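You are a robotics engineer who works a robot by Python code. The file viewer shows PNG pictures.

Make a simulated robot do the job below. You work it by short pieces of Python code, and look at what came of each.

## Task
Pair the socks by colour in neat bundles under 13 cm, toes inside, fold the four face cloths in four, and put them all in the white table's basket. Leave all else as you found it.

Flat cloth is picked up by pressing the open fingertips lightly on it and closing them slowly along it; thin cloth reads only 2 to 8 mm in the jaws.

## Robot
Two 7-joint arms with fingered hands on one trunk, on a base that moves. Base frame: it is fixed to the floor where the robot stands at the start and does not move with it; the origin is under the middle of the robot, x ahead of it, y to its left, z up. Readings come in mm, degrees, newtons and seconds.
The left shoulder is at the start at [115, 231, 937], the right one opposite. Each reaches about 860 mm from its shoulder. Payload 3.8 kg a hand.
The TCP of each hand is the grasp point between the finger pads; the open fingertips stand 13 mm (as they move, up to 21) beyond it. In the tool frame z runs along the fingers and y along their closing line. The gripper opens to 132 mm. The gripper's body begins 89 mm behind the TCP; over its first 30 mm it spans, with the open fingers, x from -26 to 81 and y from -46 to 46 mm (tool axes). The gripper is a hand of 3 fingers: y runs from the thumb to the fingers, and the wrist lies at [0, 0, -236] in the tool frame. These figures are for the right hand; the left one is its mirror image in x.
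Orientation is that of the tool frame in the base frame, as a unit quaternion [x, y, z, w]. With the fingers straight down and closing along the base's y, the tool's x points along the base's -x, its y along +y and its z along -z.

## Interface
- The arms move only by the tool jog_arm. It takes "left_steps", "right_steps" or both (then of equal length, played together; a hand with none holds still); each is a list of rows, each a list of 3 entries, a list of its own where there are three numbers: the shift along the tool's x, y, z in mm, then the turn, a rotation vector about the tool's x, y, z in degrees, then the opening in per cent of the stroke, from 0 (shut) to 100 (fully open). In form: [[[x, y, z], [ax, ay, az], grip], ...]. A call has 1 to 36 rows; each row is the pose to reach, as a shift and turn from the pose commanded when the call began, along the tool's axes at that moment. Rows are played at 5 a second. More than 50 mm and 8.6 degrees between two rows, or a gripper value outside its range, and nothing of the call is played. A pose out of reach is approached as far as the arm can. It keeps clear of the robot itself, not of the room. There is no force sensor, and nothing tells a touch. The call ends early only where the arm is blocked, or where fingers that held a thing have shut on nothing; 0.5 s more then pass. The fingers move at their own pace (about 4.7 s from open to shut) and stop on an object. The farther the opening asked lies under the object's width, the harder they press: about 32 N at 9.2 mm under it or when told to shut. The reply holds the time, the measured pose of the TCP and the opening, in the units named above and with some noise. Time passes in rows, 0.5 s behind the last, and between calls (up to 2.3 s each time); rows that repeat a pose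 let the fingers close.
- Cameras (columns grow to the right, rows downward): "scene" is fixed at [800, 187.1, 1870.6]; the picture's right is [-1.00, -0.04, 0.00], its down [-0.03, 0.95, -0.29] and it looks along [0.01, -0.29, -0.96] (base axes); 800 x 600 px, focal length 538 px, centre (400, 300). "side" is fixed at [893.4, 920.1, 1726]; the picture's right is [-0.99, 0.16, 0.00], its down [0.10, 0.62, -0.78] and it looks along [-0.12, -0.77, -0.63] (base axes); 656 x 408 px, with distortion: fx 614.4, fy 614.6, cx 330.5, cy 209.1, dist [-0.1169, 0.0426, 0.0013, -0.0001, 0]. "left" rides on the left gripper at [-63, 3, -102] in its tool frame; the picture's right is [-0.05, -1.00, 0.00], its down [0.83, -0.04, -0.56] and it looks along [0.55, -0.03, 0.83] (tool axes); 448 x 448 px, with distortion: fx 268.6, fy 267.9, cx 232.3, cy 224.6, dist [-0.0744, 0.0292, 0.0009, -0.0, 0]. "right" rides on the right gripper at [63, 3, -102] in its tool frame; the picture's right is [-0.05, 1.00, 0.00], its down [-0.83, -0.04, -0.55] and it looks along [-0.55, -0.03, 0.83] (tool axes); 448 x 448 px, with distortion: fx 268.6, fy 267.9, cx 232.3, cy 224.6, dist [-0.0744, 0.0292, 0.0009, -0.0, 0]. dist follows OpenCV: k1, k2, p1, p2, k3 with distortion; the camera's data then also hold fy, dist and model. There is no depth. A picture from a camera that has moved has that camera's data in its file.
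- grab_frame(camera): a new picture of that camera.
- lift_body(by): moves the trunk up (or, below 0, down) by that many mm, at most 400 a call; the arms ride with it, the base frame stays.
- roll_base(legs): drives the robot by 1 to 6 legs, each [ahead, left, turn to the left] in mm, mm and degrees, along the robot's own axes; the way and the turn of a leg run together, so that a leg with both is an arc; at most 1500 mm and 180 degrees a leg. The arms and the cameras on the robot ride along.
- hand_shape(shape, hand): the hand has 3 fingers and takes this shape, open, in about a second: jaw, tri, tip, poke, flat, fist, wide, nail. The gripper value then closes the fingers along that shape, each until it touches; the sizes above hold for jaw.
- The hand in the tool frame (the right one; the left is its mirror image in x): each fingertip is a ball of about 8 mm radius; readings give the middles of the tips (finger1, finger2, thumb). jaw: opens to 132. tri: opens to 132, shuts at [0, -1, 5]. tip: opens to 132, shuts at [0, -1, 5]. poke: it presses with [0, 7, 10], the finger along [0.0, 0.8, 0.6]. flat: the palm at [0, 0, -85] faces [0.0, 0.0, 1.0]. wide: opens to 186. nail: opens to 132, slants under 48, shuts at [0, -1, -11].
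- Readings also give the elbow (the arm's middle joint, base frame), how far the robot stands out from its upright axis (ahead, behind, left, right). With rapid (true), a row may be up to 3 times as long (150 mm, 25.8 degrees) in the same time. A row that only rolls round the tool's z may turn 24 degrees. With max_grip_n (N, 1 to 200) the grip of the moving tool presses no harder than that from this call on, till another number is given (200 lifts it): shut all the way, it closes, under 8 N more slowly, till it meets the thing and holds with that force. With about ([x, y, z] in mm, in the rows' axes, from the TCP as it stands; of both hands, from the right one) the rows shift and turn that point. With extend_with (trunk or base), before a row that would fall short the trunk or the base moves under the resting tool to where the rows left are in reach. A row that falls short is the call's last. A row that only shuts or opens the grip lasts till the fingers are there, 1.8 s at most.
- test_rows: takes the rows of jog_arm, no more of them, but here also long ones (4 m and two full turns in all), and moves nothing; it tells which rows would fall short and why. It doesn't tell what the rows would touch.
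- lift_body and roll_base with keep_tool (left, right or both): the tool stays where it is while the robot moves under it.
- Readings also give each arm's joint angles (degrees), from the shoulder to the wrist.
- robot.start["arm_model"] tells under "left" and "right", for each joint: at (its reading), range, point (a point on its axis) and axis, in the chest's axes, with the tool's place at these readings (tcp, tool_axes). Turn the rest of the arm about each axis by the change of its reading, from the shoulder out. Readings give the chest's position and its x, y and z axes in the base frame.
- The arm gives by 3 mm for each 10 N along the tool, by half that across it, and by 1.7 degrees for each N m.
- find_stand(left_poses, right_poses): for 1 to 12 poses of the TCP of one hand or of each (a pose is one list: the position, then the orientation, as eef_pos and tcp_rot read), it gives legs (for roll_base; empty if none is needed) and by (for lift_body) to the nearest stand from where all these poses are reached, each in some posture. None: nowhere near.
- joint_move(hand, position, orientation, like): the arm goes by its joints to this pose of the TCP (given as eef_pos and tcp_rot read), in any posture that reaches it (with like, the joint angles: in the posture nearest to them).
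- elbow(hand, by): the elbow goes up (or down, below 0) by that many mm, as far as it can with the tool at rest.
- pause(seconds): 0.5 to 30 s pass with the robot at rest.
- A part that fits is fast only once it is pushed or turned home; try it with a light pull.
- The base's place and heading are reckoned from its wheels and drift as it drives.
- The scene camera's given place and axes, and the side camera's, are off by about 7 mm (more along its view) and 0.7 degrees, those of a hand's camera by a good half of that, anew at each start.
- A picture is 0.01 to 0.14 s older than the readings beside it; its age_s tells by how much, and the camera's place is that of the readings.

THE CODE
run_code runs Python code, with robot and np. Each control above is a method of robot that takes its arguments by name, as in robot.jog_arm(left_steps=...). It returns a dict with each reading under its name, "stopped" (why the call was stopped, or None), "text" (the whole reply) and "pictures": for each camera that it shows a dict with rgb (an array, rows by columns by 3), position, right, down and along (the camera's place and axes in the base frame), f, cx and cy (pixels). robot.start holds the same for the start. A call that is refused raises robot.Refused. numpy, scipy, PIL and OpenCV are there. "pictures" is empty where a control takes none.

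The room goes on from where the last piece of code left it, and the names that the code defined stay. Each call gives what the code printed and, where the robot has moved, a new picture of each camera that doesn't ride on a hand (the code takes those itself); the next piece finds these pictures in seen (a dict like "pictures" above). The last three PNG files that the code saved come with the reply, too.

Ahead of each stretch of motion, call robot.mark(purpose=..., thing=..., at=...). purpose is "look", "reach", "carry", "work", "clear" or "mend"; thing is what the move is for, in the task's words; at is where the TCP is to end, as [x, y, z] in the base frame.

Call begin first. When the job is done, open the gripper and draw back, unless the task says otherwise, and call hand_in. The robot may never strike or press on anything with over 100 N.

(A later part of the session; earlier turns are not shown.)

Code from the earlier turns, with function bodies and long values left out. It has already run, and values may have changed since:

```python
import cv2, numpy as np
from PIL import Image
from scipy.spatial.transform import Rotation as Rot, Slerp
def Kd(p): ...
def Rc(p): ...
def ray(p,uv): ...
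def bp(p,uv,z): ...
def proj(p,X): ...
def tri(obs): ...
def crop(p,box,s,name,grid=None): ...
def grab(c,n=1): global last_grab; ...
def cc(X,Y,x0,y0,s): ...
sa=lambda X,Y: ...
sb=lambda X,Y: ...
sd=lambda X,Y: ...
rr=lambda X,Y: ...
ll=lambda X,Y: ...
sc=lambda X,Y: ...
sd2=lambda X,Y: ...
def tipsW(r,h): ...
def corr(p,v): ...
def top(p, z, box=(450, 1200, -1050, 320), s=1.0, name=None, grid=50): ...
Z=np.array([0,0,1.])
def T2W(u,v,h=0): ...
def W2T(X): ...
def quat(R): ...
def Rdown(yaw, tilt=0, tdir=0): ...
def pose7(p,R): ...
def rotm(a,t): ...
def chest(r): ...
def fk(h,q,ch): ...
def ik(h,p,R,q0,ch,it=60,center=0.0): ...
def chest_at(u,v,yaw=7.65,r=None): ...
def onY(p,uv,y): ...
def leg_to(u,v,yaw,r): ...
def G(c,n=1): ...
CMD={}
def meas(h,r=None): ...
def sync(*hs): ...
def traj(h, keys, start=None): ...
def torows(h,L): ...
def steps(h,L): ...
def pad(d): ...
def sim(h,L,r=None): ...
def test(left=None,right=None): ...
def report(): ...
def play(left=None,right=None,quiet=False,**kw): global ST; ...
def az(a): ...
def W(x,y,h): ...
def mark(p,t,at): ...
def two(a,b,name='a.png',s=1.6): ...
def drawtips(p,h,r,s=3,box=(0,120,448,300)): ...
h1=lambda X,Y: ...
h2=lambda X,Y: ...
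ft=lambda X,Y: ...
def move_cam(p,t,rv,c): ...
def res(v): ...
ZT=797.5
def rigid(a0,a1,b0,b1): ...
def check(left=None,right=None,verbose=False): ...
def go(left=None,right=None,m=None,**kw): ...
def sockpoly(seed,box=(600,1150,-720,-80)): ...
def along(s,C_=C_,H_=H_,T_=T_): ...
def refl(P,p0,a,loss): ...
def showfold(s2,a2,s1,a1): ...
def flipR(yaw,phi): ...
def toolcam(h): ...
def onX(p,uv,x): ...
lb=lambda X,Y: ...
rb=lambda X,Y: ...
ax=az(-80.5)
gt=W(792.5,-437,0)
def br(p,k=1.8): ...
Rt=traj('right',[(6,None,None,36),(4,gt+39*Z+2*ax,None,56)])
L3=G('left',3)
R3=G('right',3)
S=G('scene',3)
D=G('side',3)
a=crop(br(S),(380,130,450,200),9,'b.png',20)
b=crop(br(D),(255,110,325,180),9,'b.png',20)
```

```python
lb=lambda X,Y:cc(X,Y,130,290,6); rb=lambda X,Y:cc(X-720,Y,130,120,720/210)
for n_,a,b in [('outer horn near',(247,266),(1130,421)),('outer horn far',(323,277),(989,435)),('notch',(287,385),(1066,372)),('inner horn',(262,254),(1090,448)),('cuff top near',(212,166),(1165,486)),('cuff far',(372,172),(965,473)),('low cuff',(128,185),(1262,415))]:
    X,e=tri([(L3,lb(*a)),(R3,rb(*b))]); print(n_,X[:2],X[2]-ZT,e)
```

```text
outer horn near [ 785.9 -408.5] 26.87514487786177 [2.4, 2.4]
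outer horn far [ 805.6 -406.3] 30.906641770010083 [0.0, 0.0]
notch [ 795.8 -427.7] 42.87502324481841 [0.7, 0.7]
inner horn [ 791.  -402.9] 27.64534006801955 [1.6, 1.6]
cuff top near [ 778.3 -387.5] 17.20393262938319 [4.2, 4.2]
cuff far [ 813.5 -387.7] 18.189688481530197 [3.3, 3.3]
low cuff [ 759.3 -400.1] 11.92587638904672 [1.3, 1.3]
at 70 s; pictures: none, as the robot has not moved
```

```python
gt=W(796,-436,0)
Rt=traj('right',[(2,gt+36*Z,None,46),(9,None,None,0),(2,None,None,0),(3,gt+12*ax+60*Z,Rdown(97,10,98),None),(3,gt+40*ax+64*Z,Rdown(96,14,98),None)])
go(None,Rt,('mend','blue socks'))
def peek(Lb=(110,270,270,430),Rb=(80,60,400,380),Sb=(370,110,460,200),Db=(245,95,335,185)):
    global L3,R3,S,D
    L3=G('left',2);R3=G('right',2);S=G('scene',2);D=G('side',2)
    a=crop(br(L3,1.5),Lb,700/(Lb[3]-Lb[1]),'b.png',20); b=crop(br(R3,1.5),Rb,700/(Rb[3]-Rb[1]),'b.png',20); Image.fromarray(np.hstack([a[:699],b[:699]])).save('a.png')
    a=crop(br(S,1.5),Sb,630/(Sb[3]-Sb[1]),'b.png',20); b=crop(br(D,1.5),Db,630/(Db[3]-Db[1]),'b.png',20); Image.fromarray(np.hstack([a[:629],b[:629]])).save('b.png')
    global pL,pR,pS,pD
    def mk(B,H,off): return lambda X,Y:cc(X-off,Y,B[0],B[1],H/(B[3]-B[1]))
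    pL=mk(Lb,700,0);pR=mk(Rb,700,round((Lb[2]-Lb[0])*700/(Lb[3]-Lb[1])));pS=mk(Sb,630,0);pD=mk(Db,630,round((Sb[2]-Sb[0])*630/(Sb[3]-Sb[1])))
peek()
```

```text
left T [ 328.9 -496.   130.3] W [ 879.5 -170.   927.8] err [-0.5  0.   0.3] rot 0.4 w 54.2 tips [[-12.2, 35.2, 5.2], [11.7, 35.2, 5.8], [0.2, -35.9, 3.5]] q [123.  71. -90.  85. -74.  87.  28.] elb [612.2, -33.9, 1169.9]
right T [ 211.5 -788.6   64.2] W [ 802.1 -475.6  861.7] err [-0.5 -0.1  0.2] rot 0.3 w 10.8 tips [[12.0, 8.6, 3.3], [-11.7, 8.9, 2.6], [-0.1, -7.0, -0.2]] q [ 130.   56. -100.  110.  -72.   57.   76.] elb [748.9, -810.0, 1185.0]
t 75.4 chest [378.0, -496.8, 1075.8]
at 76 s; pictures: scene, side, a.png, b.png
```

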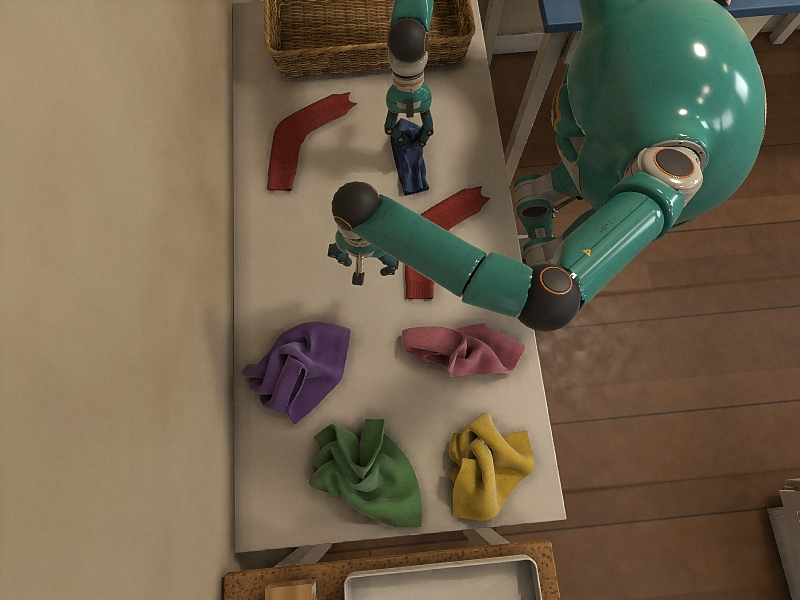

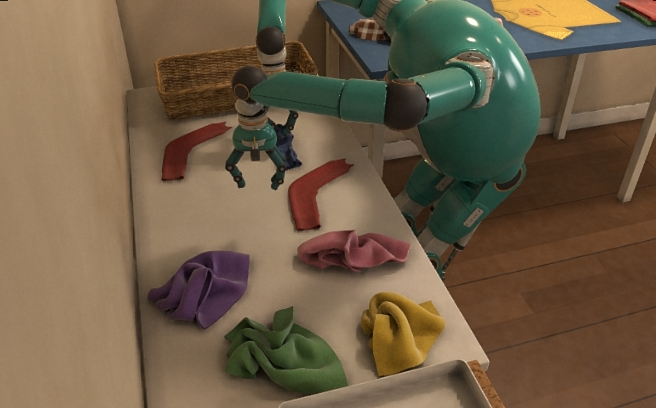

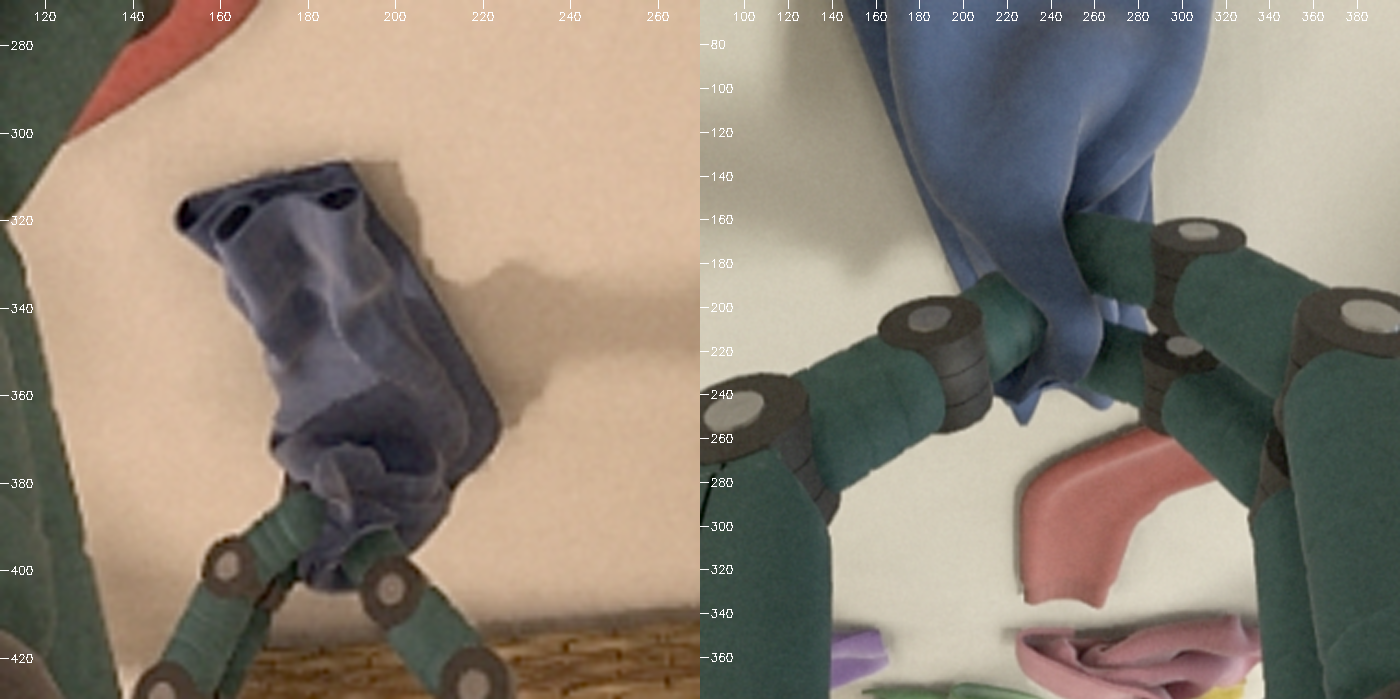

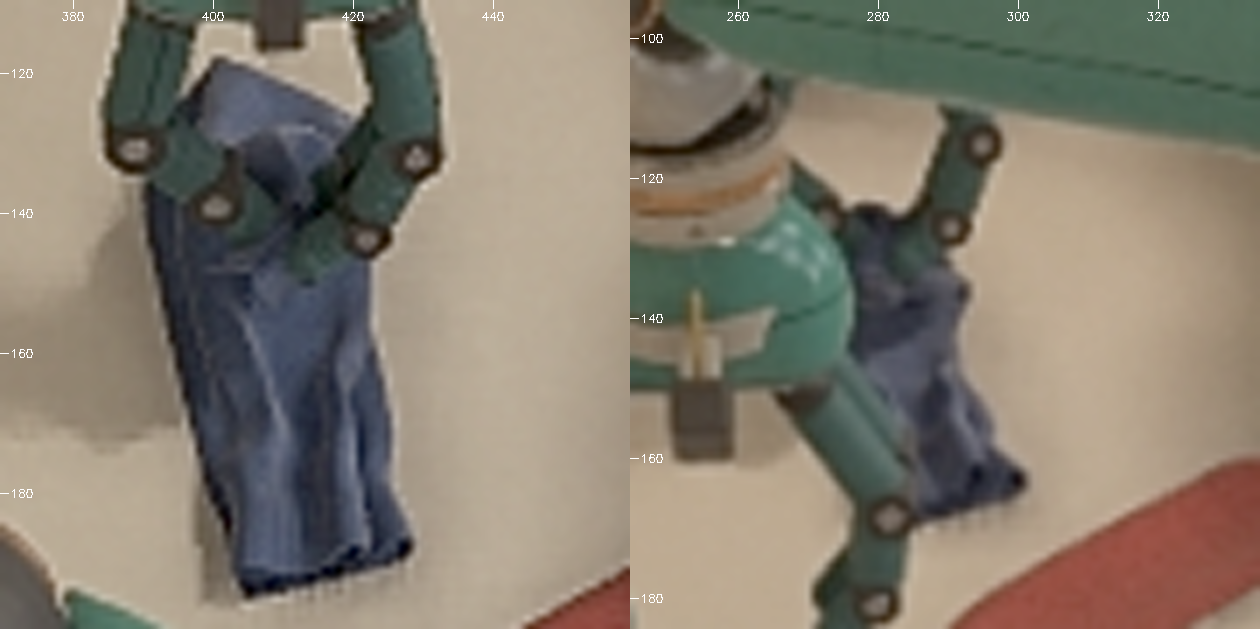

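```python
pt=W(803,-491,0)
Rt=traj('right',[(2,pt+54*Z,Rdown(94,6,98),None),(3,pt+33*Z,Rdown(93,0,98),None),(8,None,None,44),(4,pt+95*Z+8*ax,None,50),(7,W(830,-650,150),Rdown(100,15,98),90)])
go(None,Rt,('work','blue socks'))
peek(Rb=(0,0,448,448))
```

```text
left T [ 328.9 -496.2  130.4] W [ 879.5 -170.2  927.9] err [-0.5 -0.2  0.4] rot 0.4 w 54.2 tips [[-12.2, 35.2, 5.2], [11.7, 35.2, 5.8], [0.2, -35.9, 3.5]] q [123.  71. -89.  85. -74.  87.  28.] elb [612.2, -33.9, 1169.9]
right T [ 215.4 -965.4  150.6] W [ 829.5 -650.3  948.1] err [-0.5 -0.3  0.6] rot 0.4 w 87.4 tips [[11.8, 52.4, 6.0], [-12.4, 53.3, 4.7], [0.0, -54.2, 4.2]] q [134.  86. -98. 113. -61.  72.  46.] elb [656.0, -949.0, 1198.9]
t 85.3 chest [378.0, -497.2, 1075.1]
at 85 s; pictures: scene, side, a.png, b.png
```

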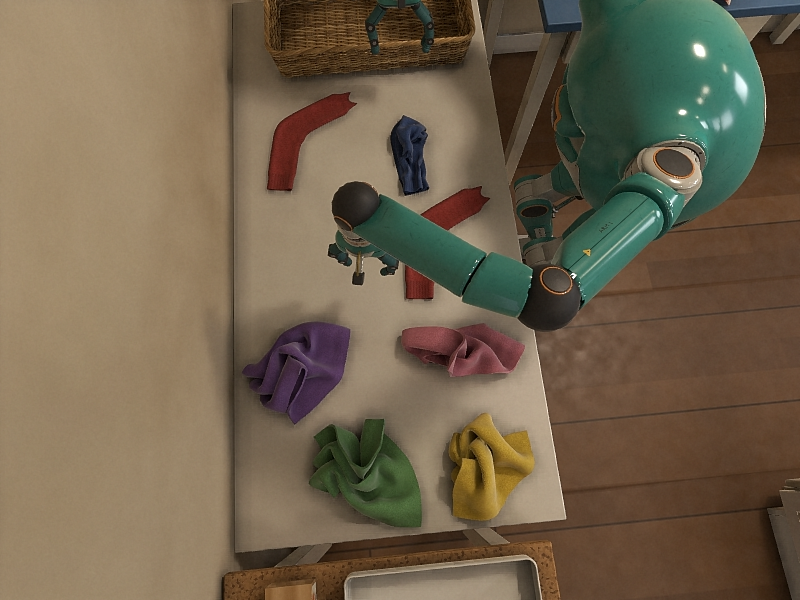

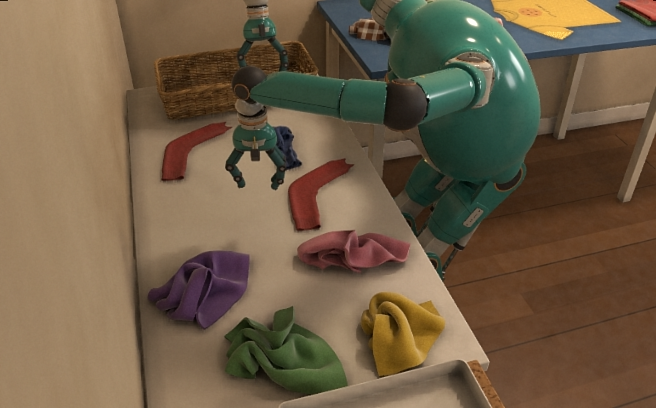

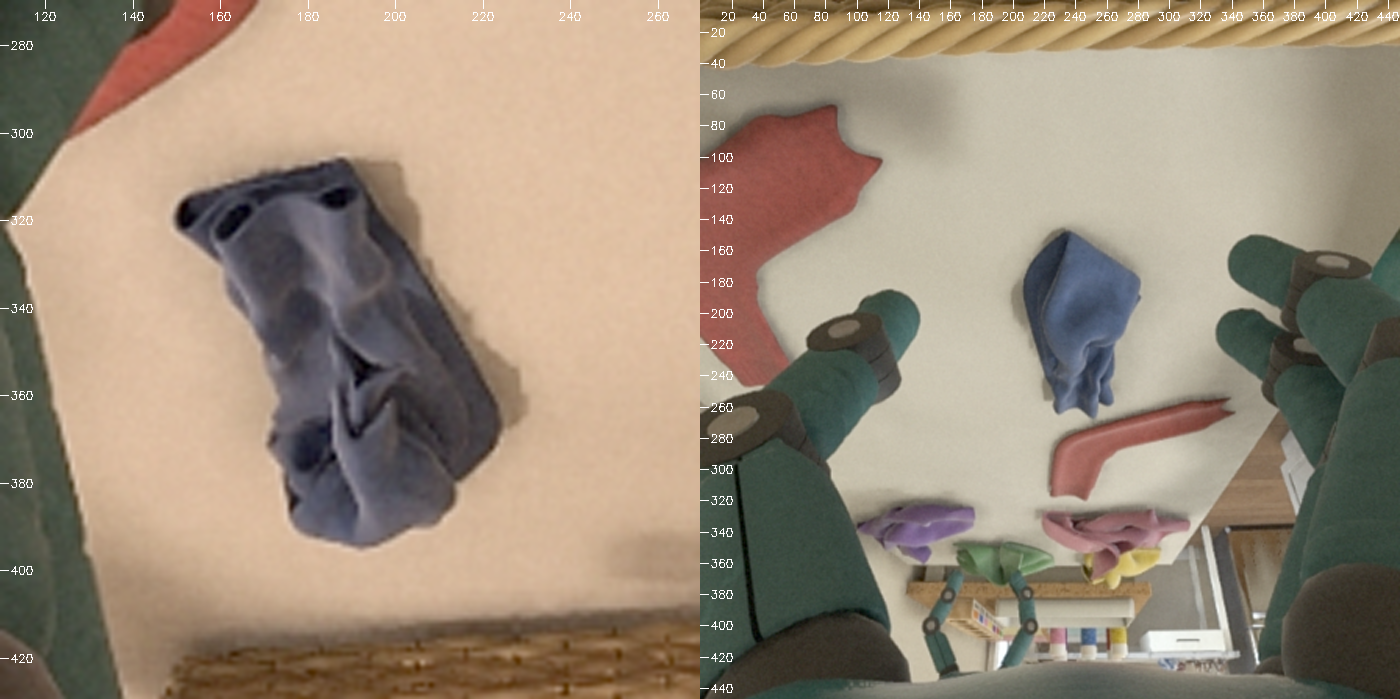

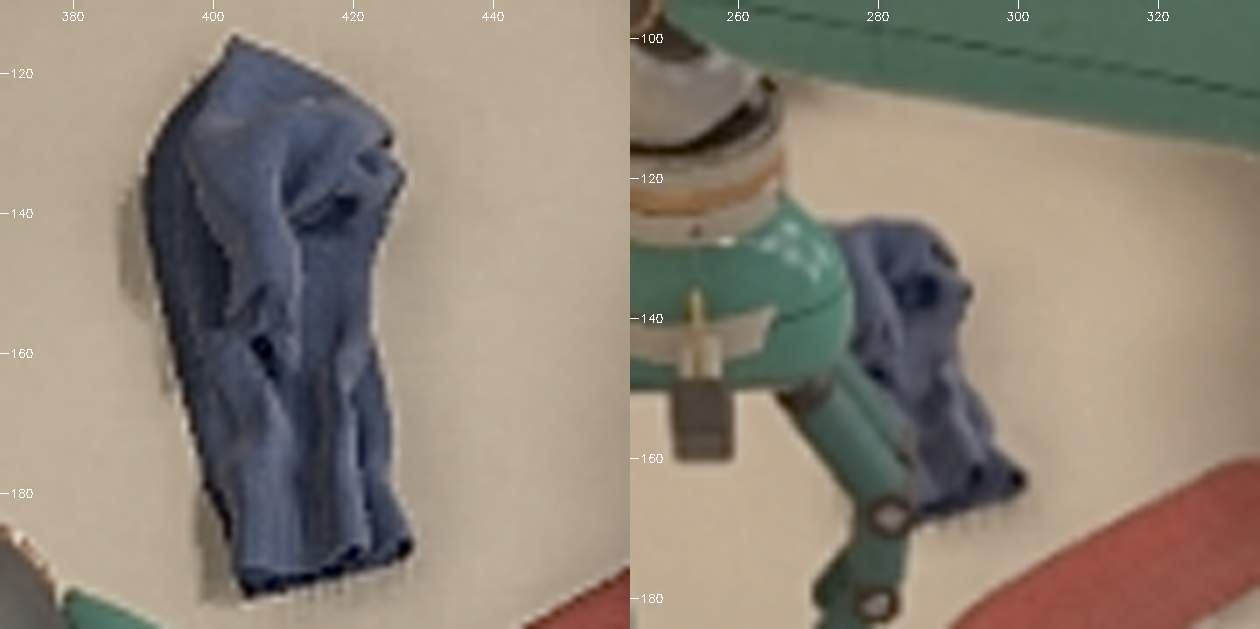

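```python
def scoop(edge,inaz,outer,d_out=14,d_in=36,h_in=14,h_out=7.3,gend=9,amax=25,drag=0.):
    # returns rows (pos,R,g) from the open pose to shut; the inner digit pins, the outer one slides along the table
    yaw=inaz-90 if outer=='thumb' else inaz+90
    d=az(inaz); g0=np.hypot(d_out+d_in,h_in-h_out)-16.5; n=int(np.ceil(g0/4.6)); L=[]
    for g in np.linspace(g0,0,n+1):
        ge=max(g,gend); a=min(np.degrees(np.arcsin(np.clip((h_in-h_out)/(ge+16.5),-1,1))),amax)
        R=Rdown(yaw,a,inaz)
        fi=R@np.array([0,ge/2+8,5.3]); th=R@np.array([0,-ge/2-8.5,4.2])
        inn,out=(fi,th) if outer=='thumb' else (th,fi)
        p=np.array(edge,float)+(d_in-drag*(g0-ge))*d-inn; p[2]=ZT+h_out-out[2]
        L.append((p,R,float(g)))
    return L+[L[-1]]*2
SC=scoop(W(785,-389,0),-78,'thumb',d_out=14,d_in=36,h_in=14)
p0,R0,g0_=SC[0]; print(len(SC),p0,g0_,SC[-1][0])
Rt=traj('right',[(12,p0+np.array([3,-8,62]),Rot.from_euler('z',-6,degrees=True).as_matrix()@R0,g0_+3),(3,p0+16*Z,R0,g0_),(3,p0,R0,g0_)])
print(check(None,Rt+SC[1:],True))
go(None,Rt,('reach','blue socks'))
peek(Rb=(60,40,420,400))
```

```text
11 [ 787.2 -399.3  812.3] 33.94690277906068 [ 789.7 -411.1  812.3]
right 28 rows, max step 27.8 mm 7.4 deg
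right sim err 0.0@19 qmin [125.  24. -97.  86. -81.  75.  -9.] qmax [129.  83. -84. 111. -63.  86.  42.] elbow zmin 1128
every row is in reach
right fingertips at the last pose, as now bent (base frame): [[812.0, -460.0, 820.0], [789.0, -465.0, 821.0], [779.0, -361.0, 794.0]]
True
left T [ 328.6 -496.   130.4] W [ 879.2 -170.   927.9] err [-0.8  0.   0.4] rot 0.4 w 54.2 tips [[-12.2, 35.2, 5.2], [11.7, 35.2, 5.8], [0.2, -35.9, 3.5]] q [123.  71. -90.  85. -74.  87.  28.] elb [612.2, -33.9, 1169.9]
right T [ 206.6 -709.9   17.6] W [ 786.8 -398.3  815.1] err [-0.4  1.   2.8] rot 0.2 w 33.0 tips [[12.1, 25.5, 5.4], [-11.6, 25.2, 5.0], [0.0, -25.9, 3.9]] q [128.  27. -97.  89. -78.  77.  -9.] elb [763.9, -651.0, 1144.1]
t 89.4 chest [377.4, -497.0, 1075.6]
at 89 s; pictures: scene, side, a.png, b.png
```

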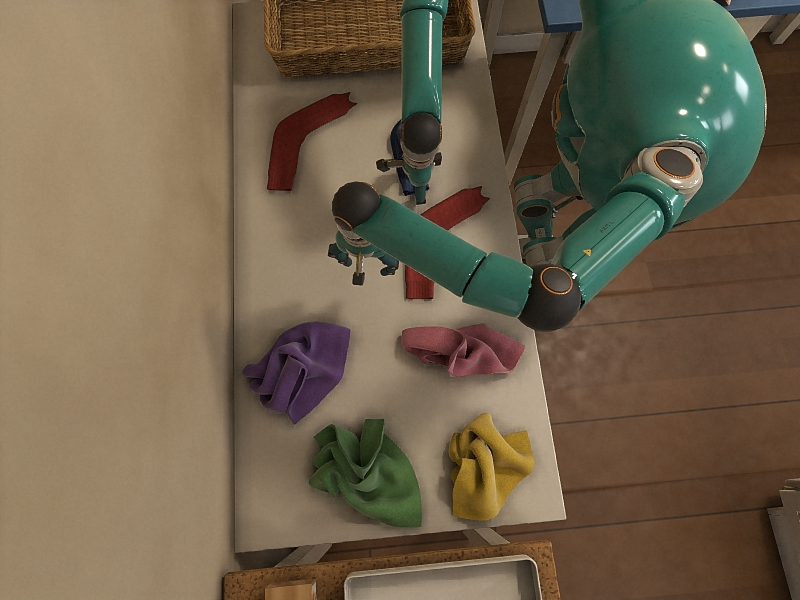

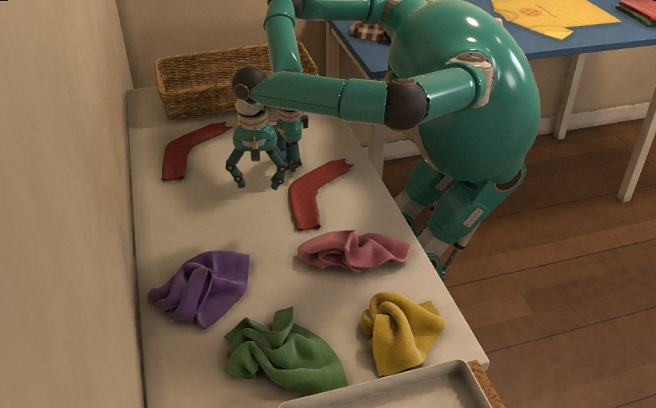

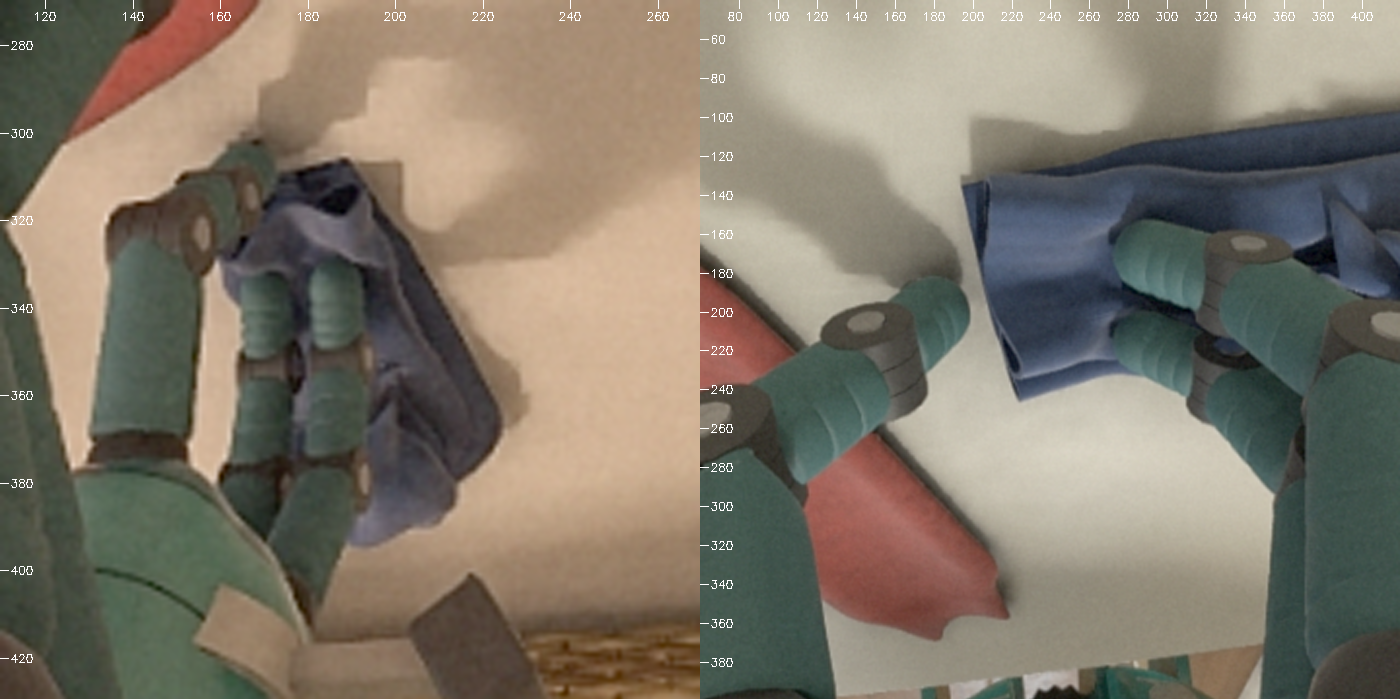

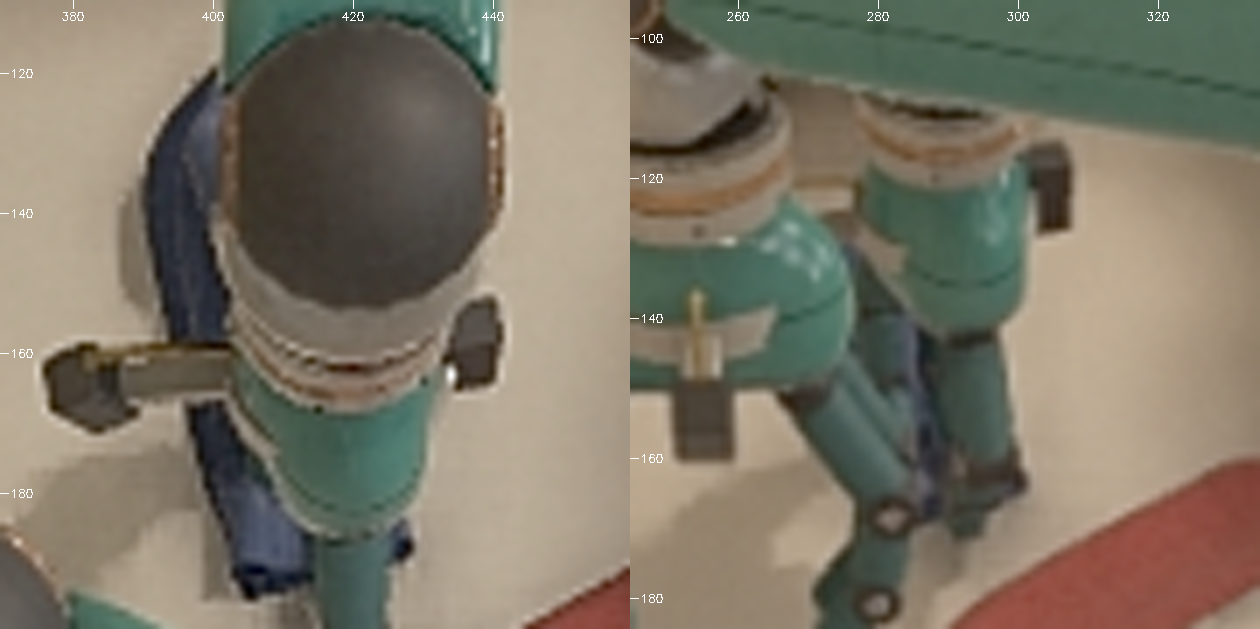

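```python
SC=scoop(W(785,-389,0),-78,'thumb',d_out=14,d_in=36,h_in=16.5,h_out=7.2)
go(None,SC,('reach','blue socks'))
peek(Rb=(100,80,380,360))
```

```text
left T [ 328.9 -496.1  130.3] W [ 879.5 -170.1  927.8] err [-0.5 -0.1  0.3] rot 0.2 w 54.2 tips [[-12.2, 35.2, 5.2], [11.7, 35.2, 5.8], [0.2, -35.9, 3.5]] q [123.  71. -90.  85. -74.  87.  28.] elb [612.0, -34.1, 1170.9]
right T [ 207.2 -722.9   16.3] W [ 789.1 -411.1  813.8] err [-0.6 -0.2  0.4] rot 0.2 w 3.6 tips [[12.2, 6.7, 4.4], [-12.3, 6.3, 4.3], [0.4, -2.4, 0.5]] q [ 131.   18. -102.   81.  -76.   87.  -10.] elb [748.1, -603.0, 1147.0]
t 92.1 chest [377.7, -497.0, 1075.8]
at 92 s; pictures: scene, side, a.png, b.png
```

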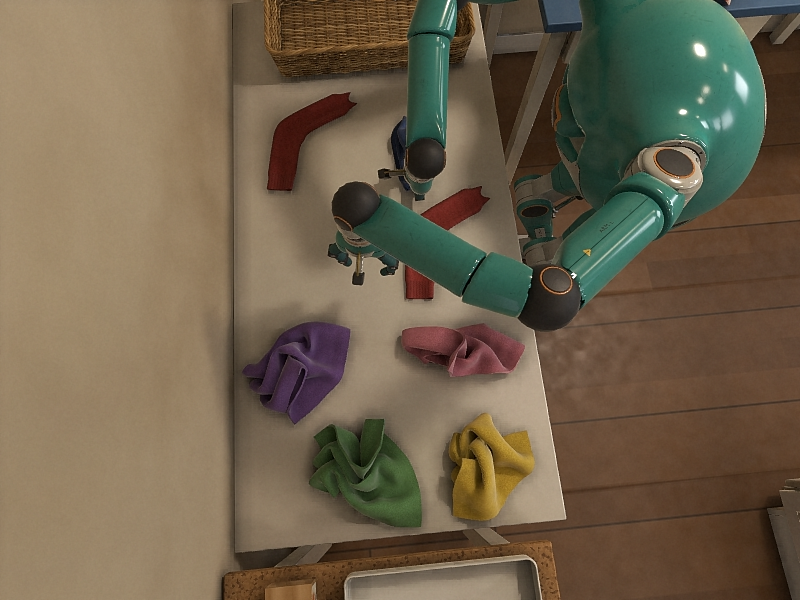

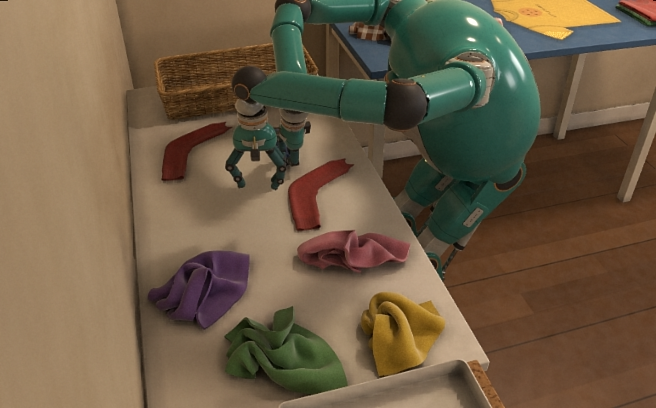

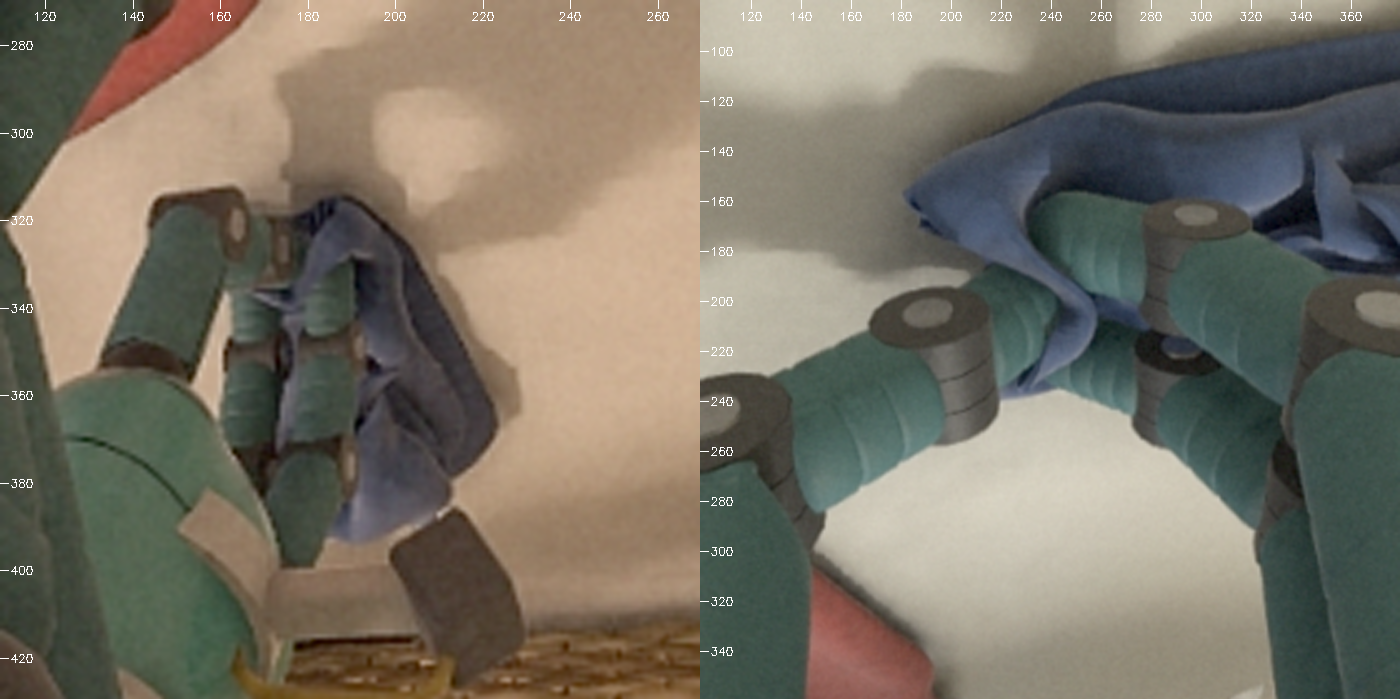

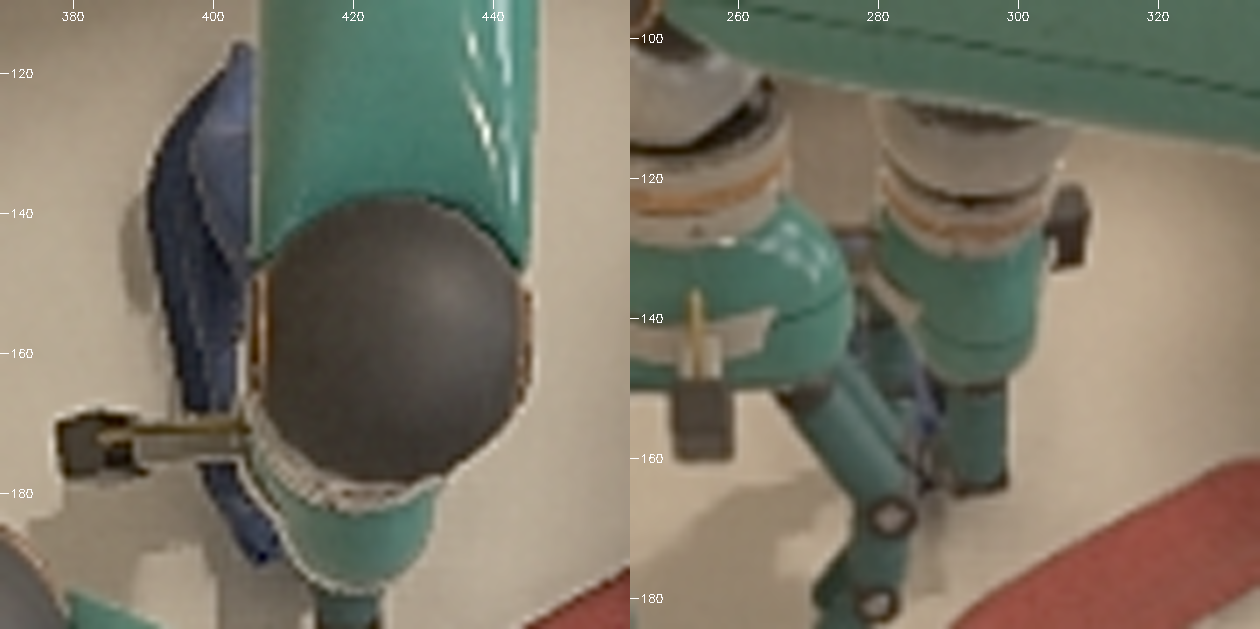

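```python
p0,R0=CMD['right']; ax=az(-78)
Rt=traj('right',[(4,p0+14*ax+32*Z,Rdown(192,0,-78),None)])
go(None,Rt,('work','blue socks'))
peek(Rb=(100,80,380,360))
```

```text
left T [ 328.8 -495.9  130.3] W [ 879.4 -169.9  927.8] err [-0.6  0.1  0.3] rot 0.4 w 54.2 tips [[-12.2, 35.2, 5.2], [11.7, 35.2, 5.8], [0.2, -35.9, 3.5]] q [123.  71. -90.  85. -74.  87.  28.] elb [611.9, -34.0, 1169.9]
right T [ 207.9 -736.5   48.1] W [ 791.6 -424.5  845.6] err [-1.   0.1  0.2] rot 0.1 w 3.4 tips [[12.2, 6.7, 4.4], [-12.3, 6.3, 4.3], [0.4, -2.4, 0.5]] q [128.  38. -95.  98. -77.  73. -11.] elb [767.8, -711.0, 1163.2]
t 93.4 chest [377.6, -496.9, 1075.8]
at 93 s; pictures: scene, side, a.png, b.png
```

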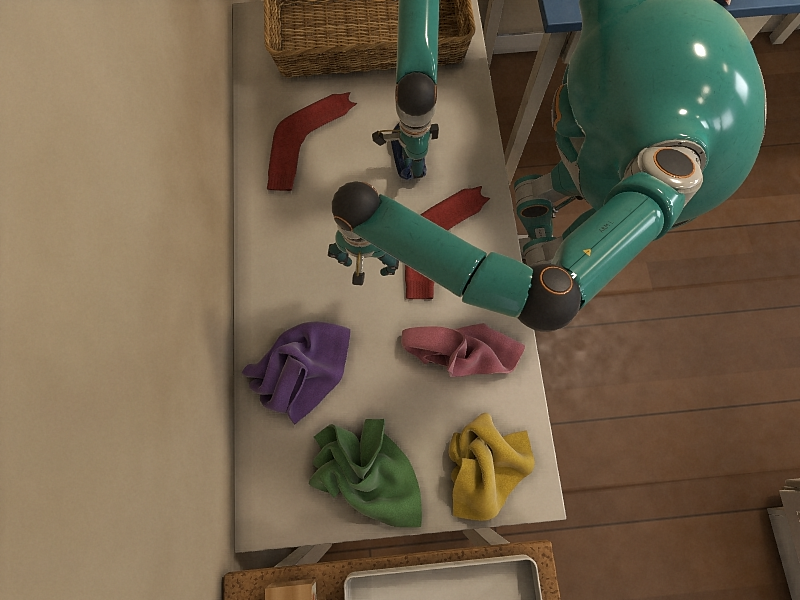

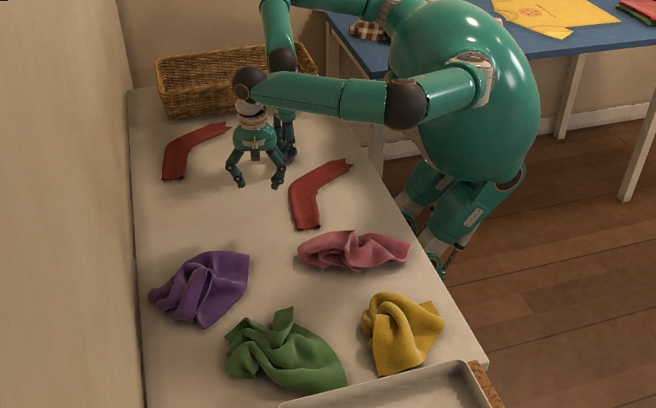

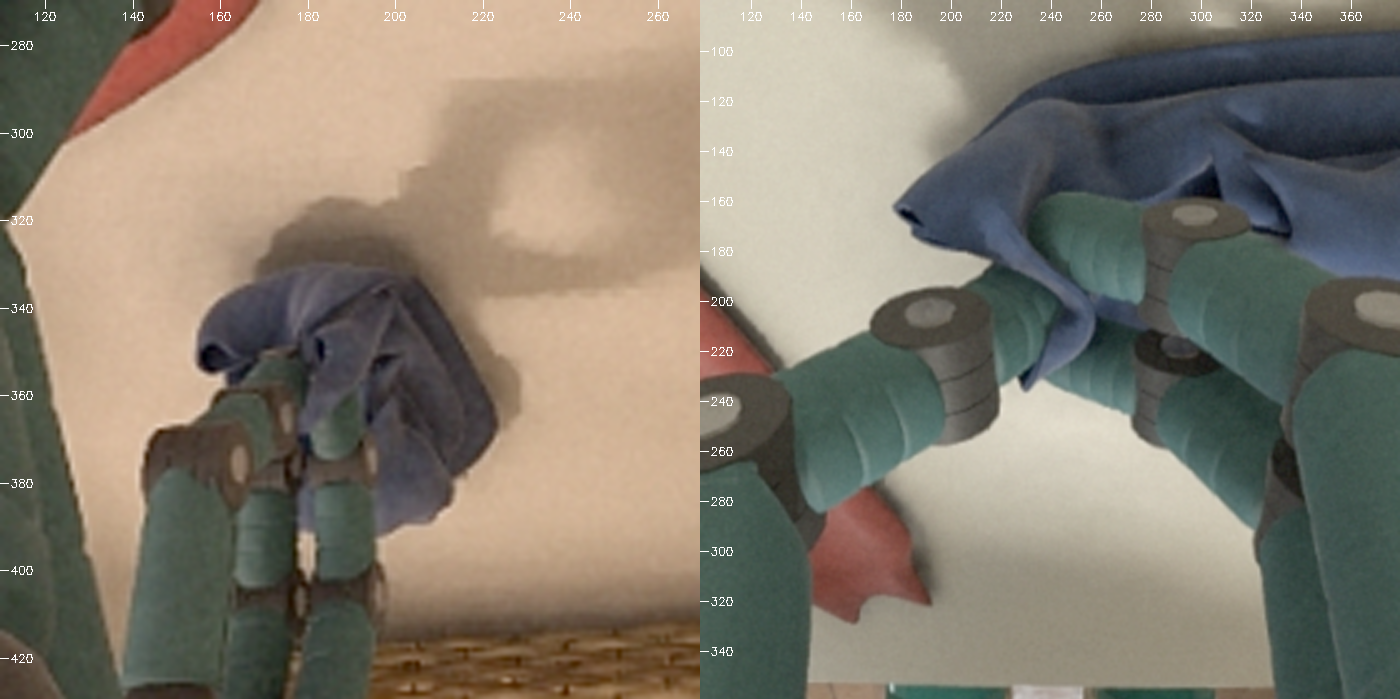

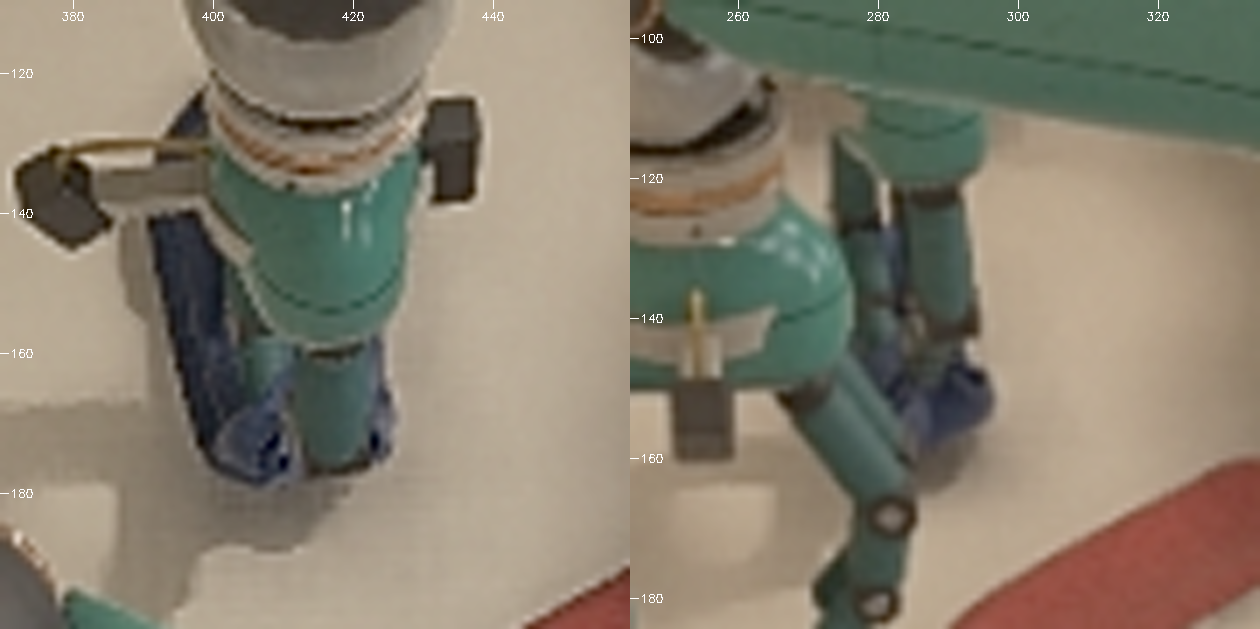

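```python
Rt=traj('right',[(3,W(796,-457,78),Rdown(190,17,100),None),(3,W(800,-498,86),Rdown(187,34,97),None),(3,W(801,-532,71),Rdown(184,48,94),None),(2,W(800,-546,58),Rdown(183,52,93),None)])
go(None,Rt,('work','blue socks'))
peek(Rb=(40,40,420,420))
```

```text
left T [ 329.  -496.1  130.4] W [ 879.6 -170.1  927.9] err [-0.4 -0.1  0.4] rot 0.4 w 54.2 tips [[-12.2, 35.2, 5.2], [11.7, 35.2, 5.8], [0.2, -35.9, 3.5]] q [123.  71. -90.  85. -74.  87.  27.] elb [612.1, -34.1, 1171.0]
right T [ 199.9 -858.6   58. ] W [ 799.9 -546.5  855.5] err [-0.1 -0.5  0. ] rot 0.2 w 3.2 tips [[12.2, 6.7, 4.4], [-12.3, 6.3, 4.3], [0.4, -2.4, 0.5]] q [ 90.  85. -76. 119. -50.  33. -58.] elb [659.0, -975.1, 1090.0]
t 96.0 chest [377.9, -496.8, 1076.4]
at 96 s; pictures: scene, side, a.png, b.png
```

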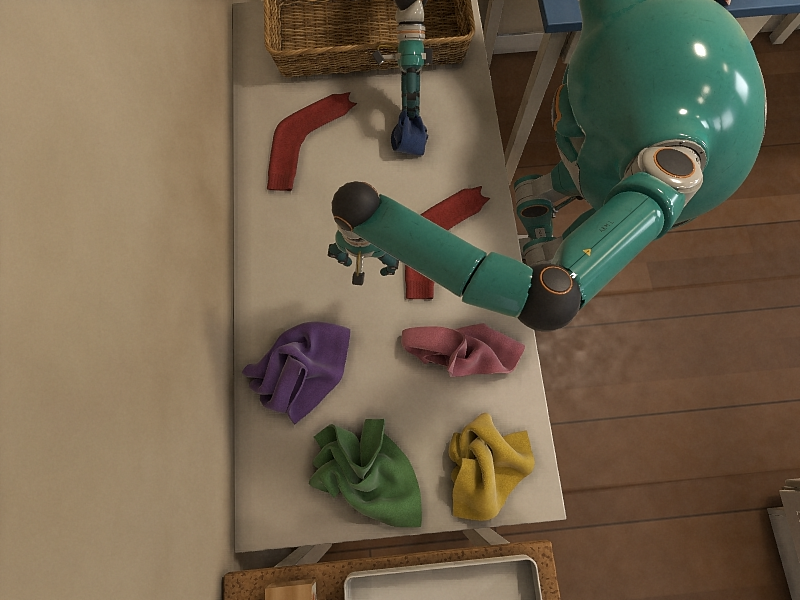

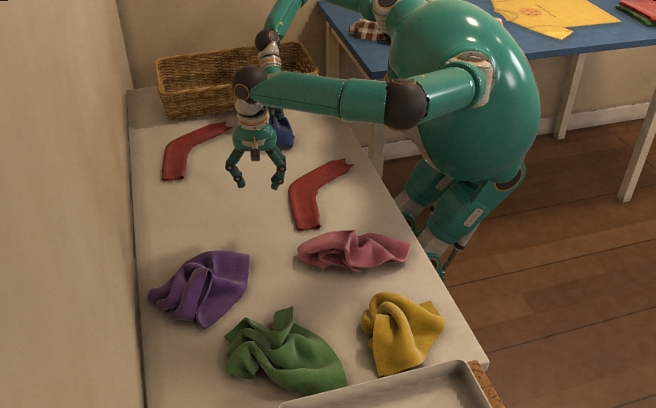

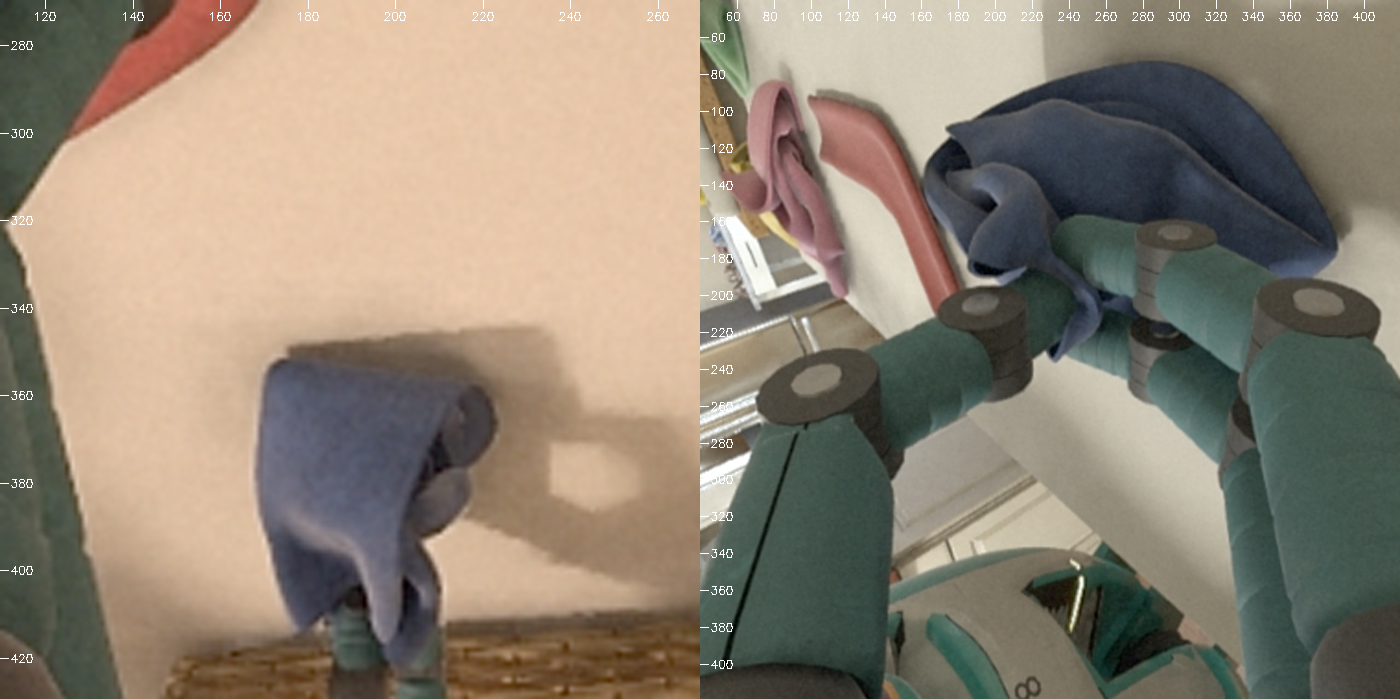

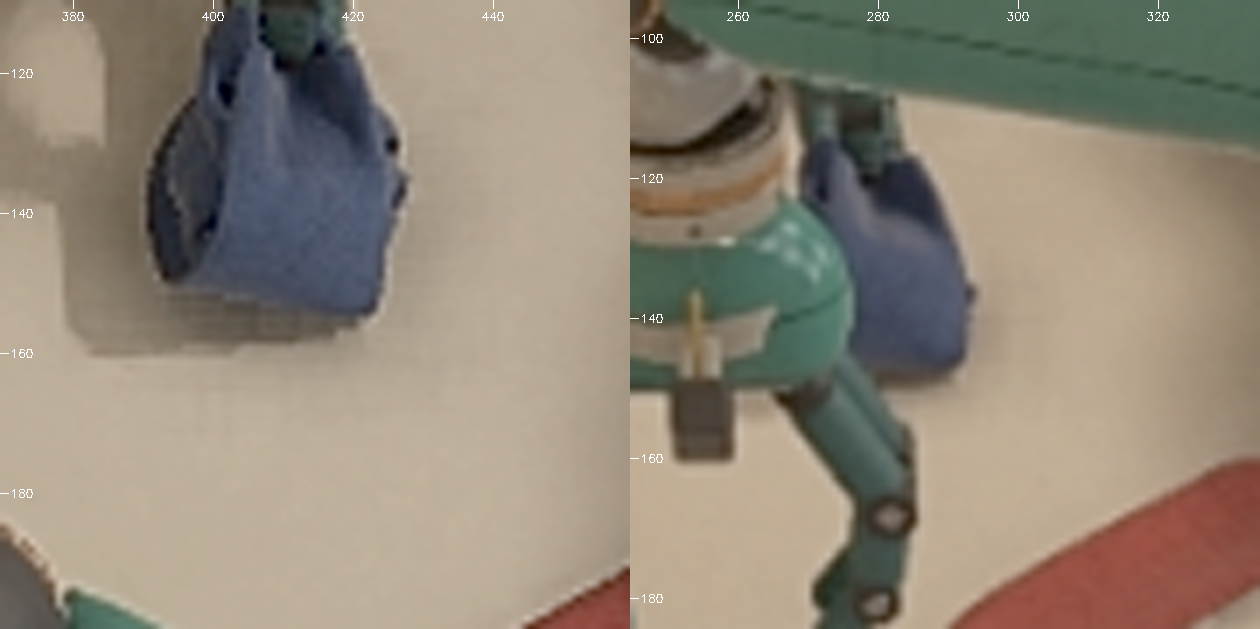

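```python
Rf=Rdown(183,58,93); pf=W(803,-562,40)
Rt=traj('right',[(3,pf,Rf,None),(5,None,None,24),(3,pf+np.array([2,-40,12]),None,28),(5,W(815,-610,125),Rdown(168,30,93),55)])
go(None,Rt,('clear','blue socks'))
peek(Rb=(0,0,448,448))
```

```text
left T [ 329.  -496.2  130.3] W [ 879.6 -170.2  927.8] err [-0.4 -0.2  0.3] rot 0.3 w 54.2 tips [[-12.2, 35.2, 5.2], [11.7, 35.2, 5.8], [0.2, -35.9, 3.5]] q [123.  71. -90.  85. -74.  87.  28.] elb [612.1, -34.1, 1171.0]
right T [ 206.1 -923.2  124.8] W [ 814.7 -609.7  922.3] err [-0.3  0.3 -0.2] rot 0.1 w 53.4 tips [[12.6, 35.5, 5.5], [-11.9, 36.1, 5.7], [0.1, -36.1, 3.9]] q [106.  89. -73. 118. -62.  61. -22.] elb [651.1, -973.0, 1143.2]
t 100.3 chest [378.0, -496.8, 1076.2]
at 100 s; pictures: scene, side, a.png, b.png
```

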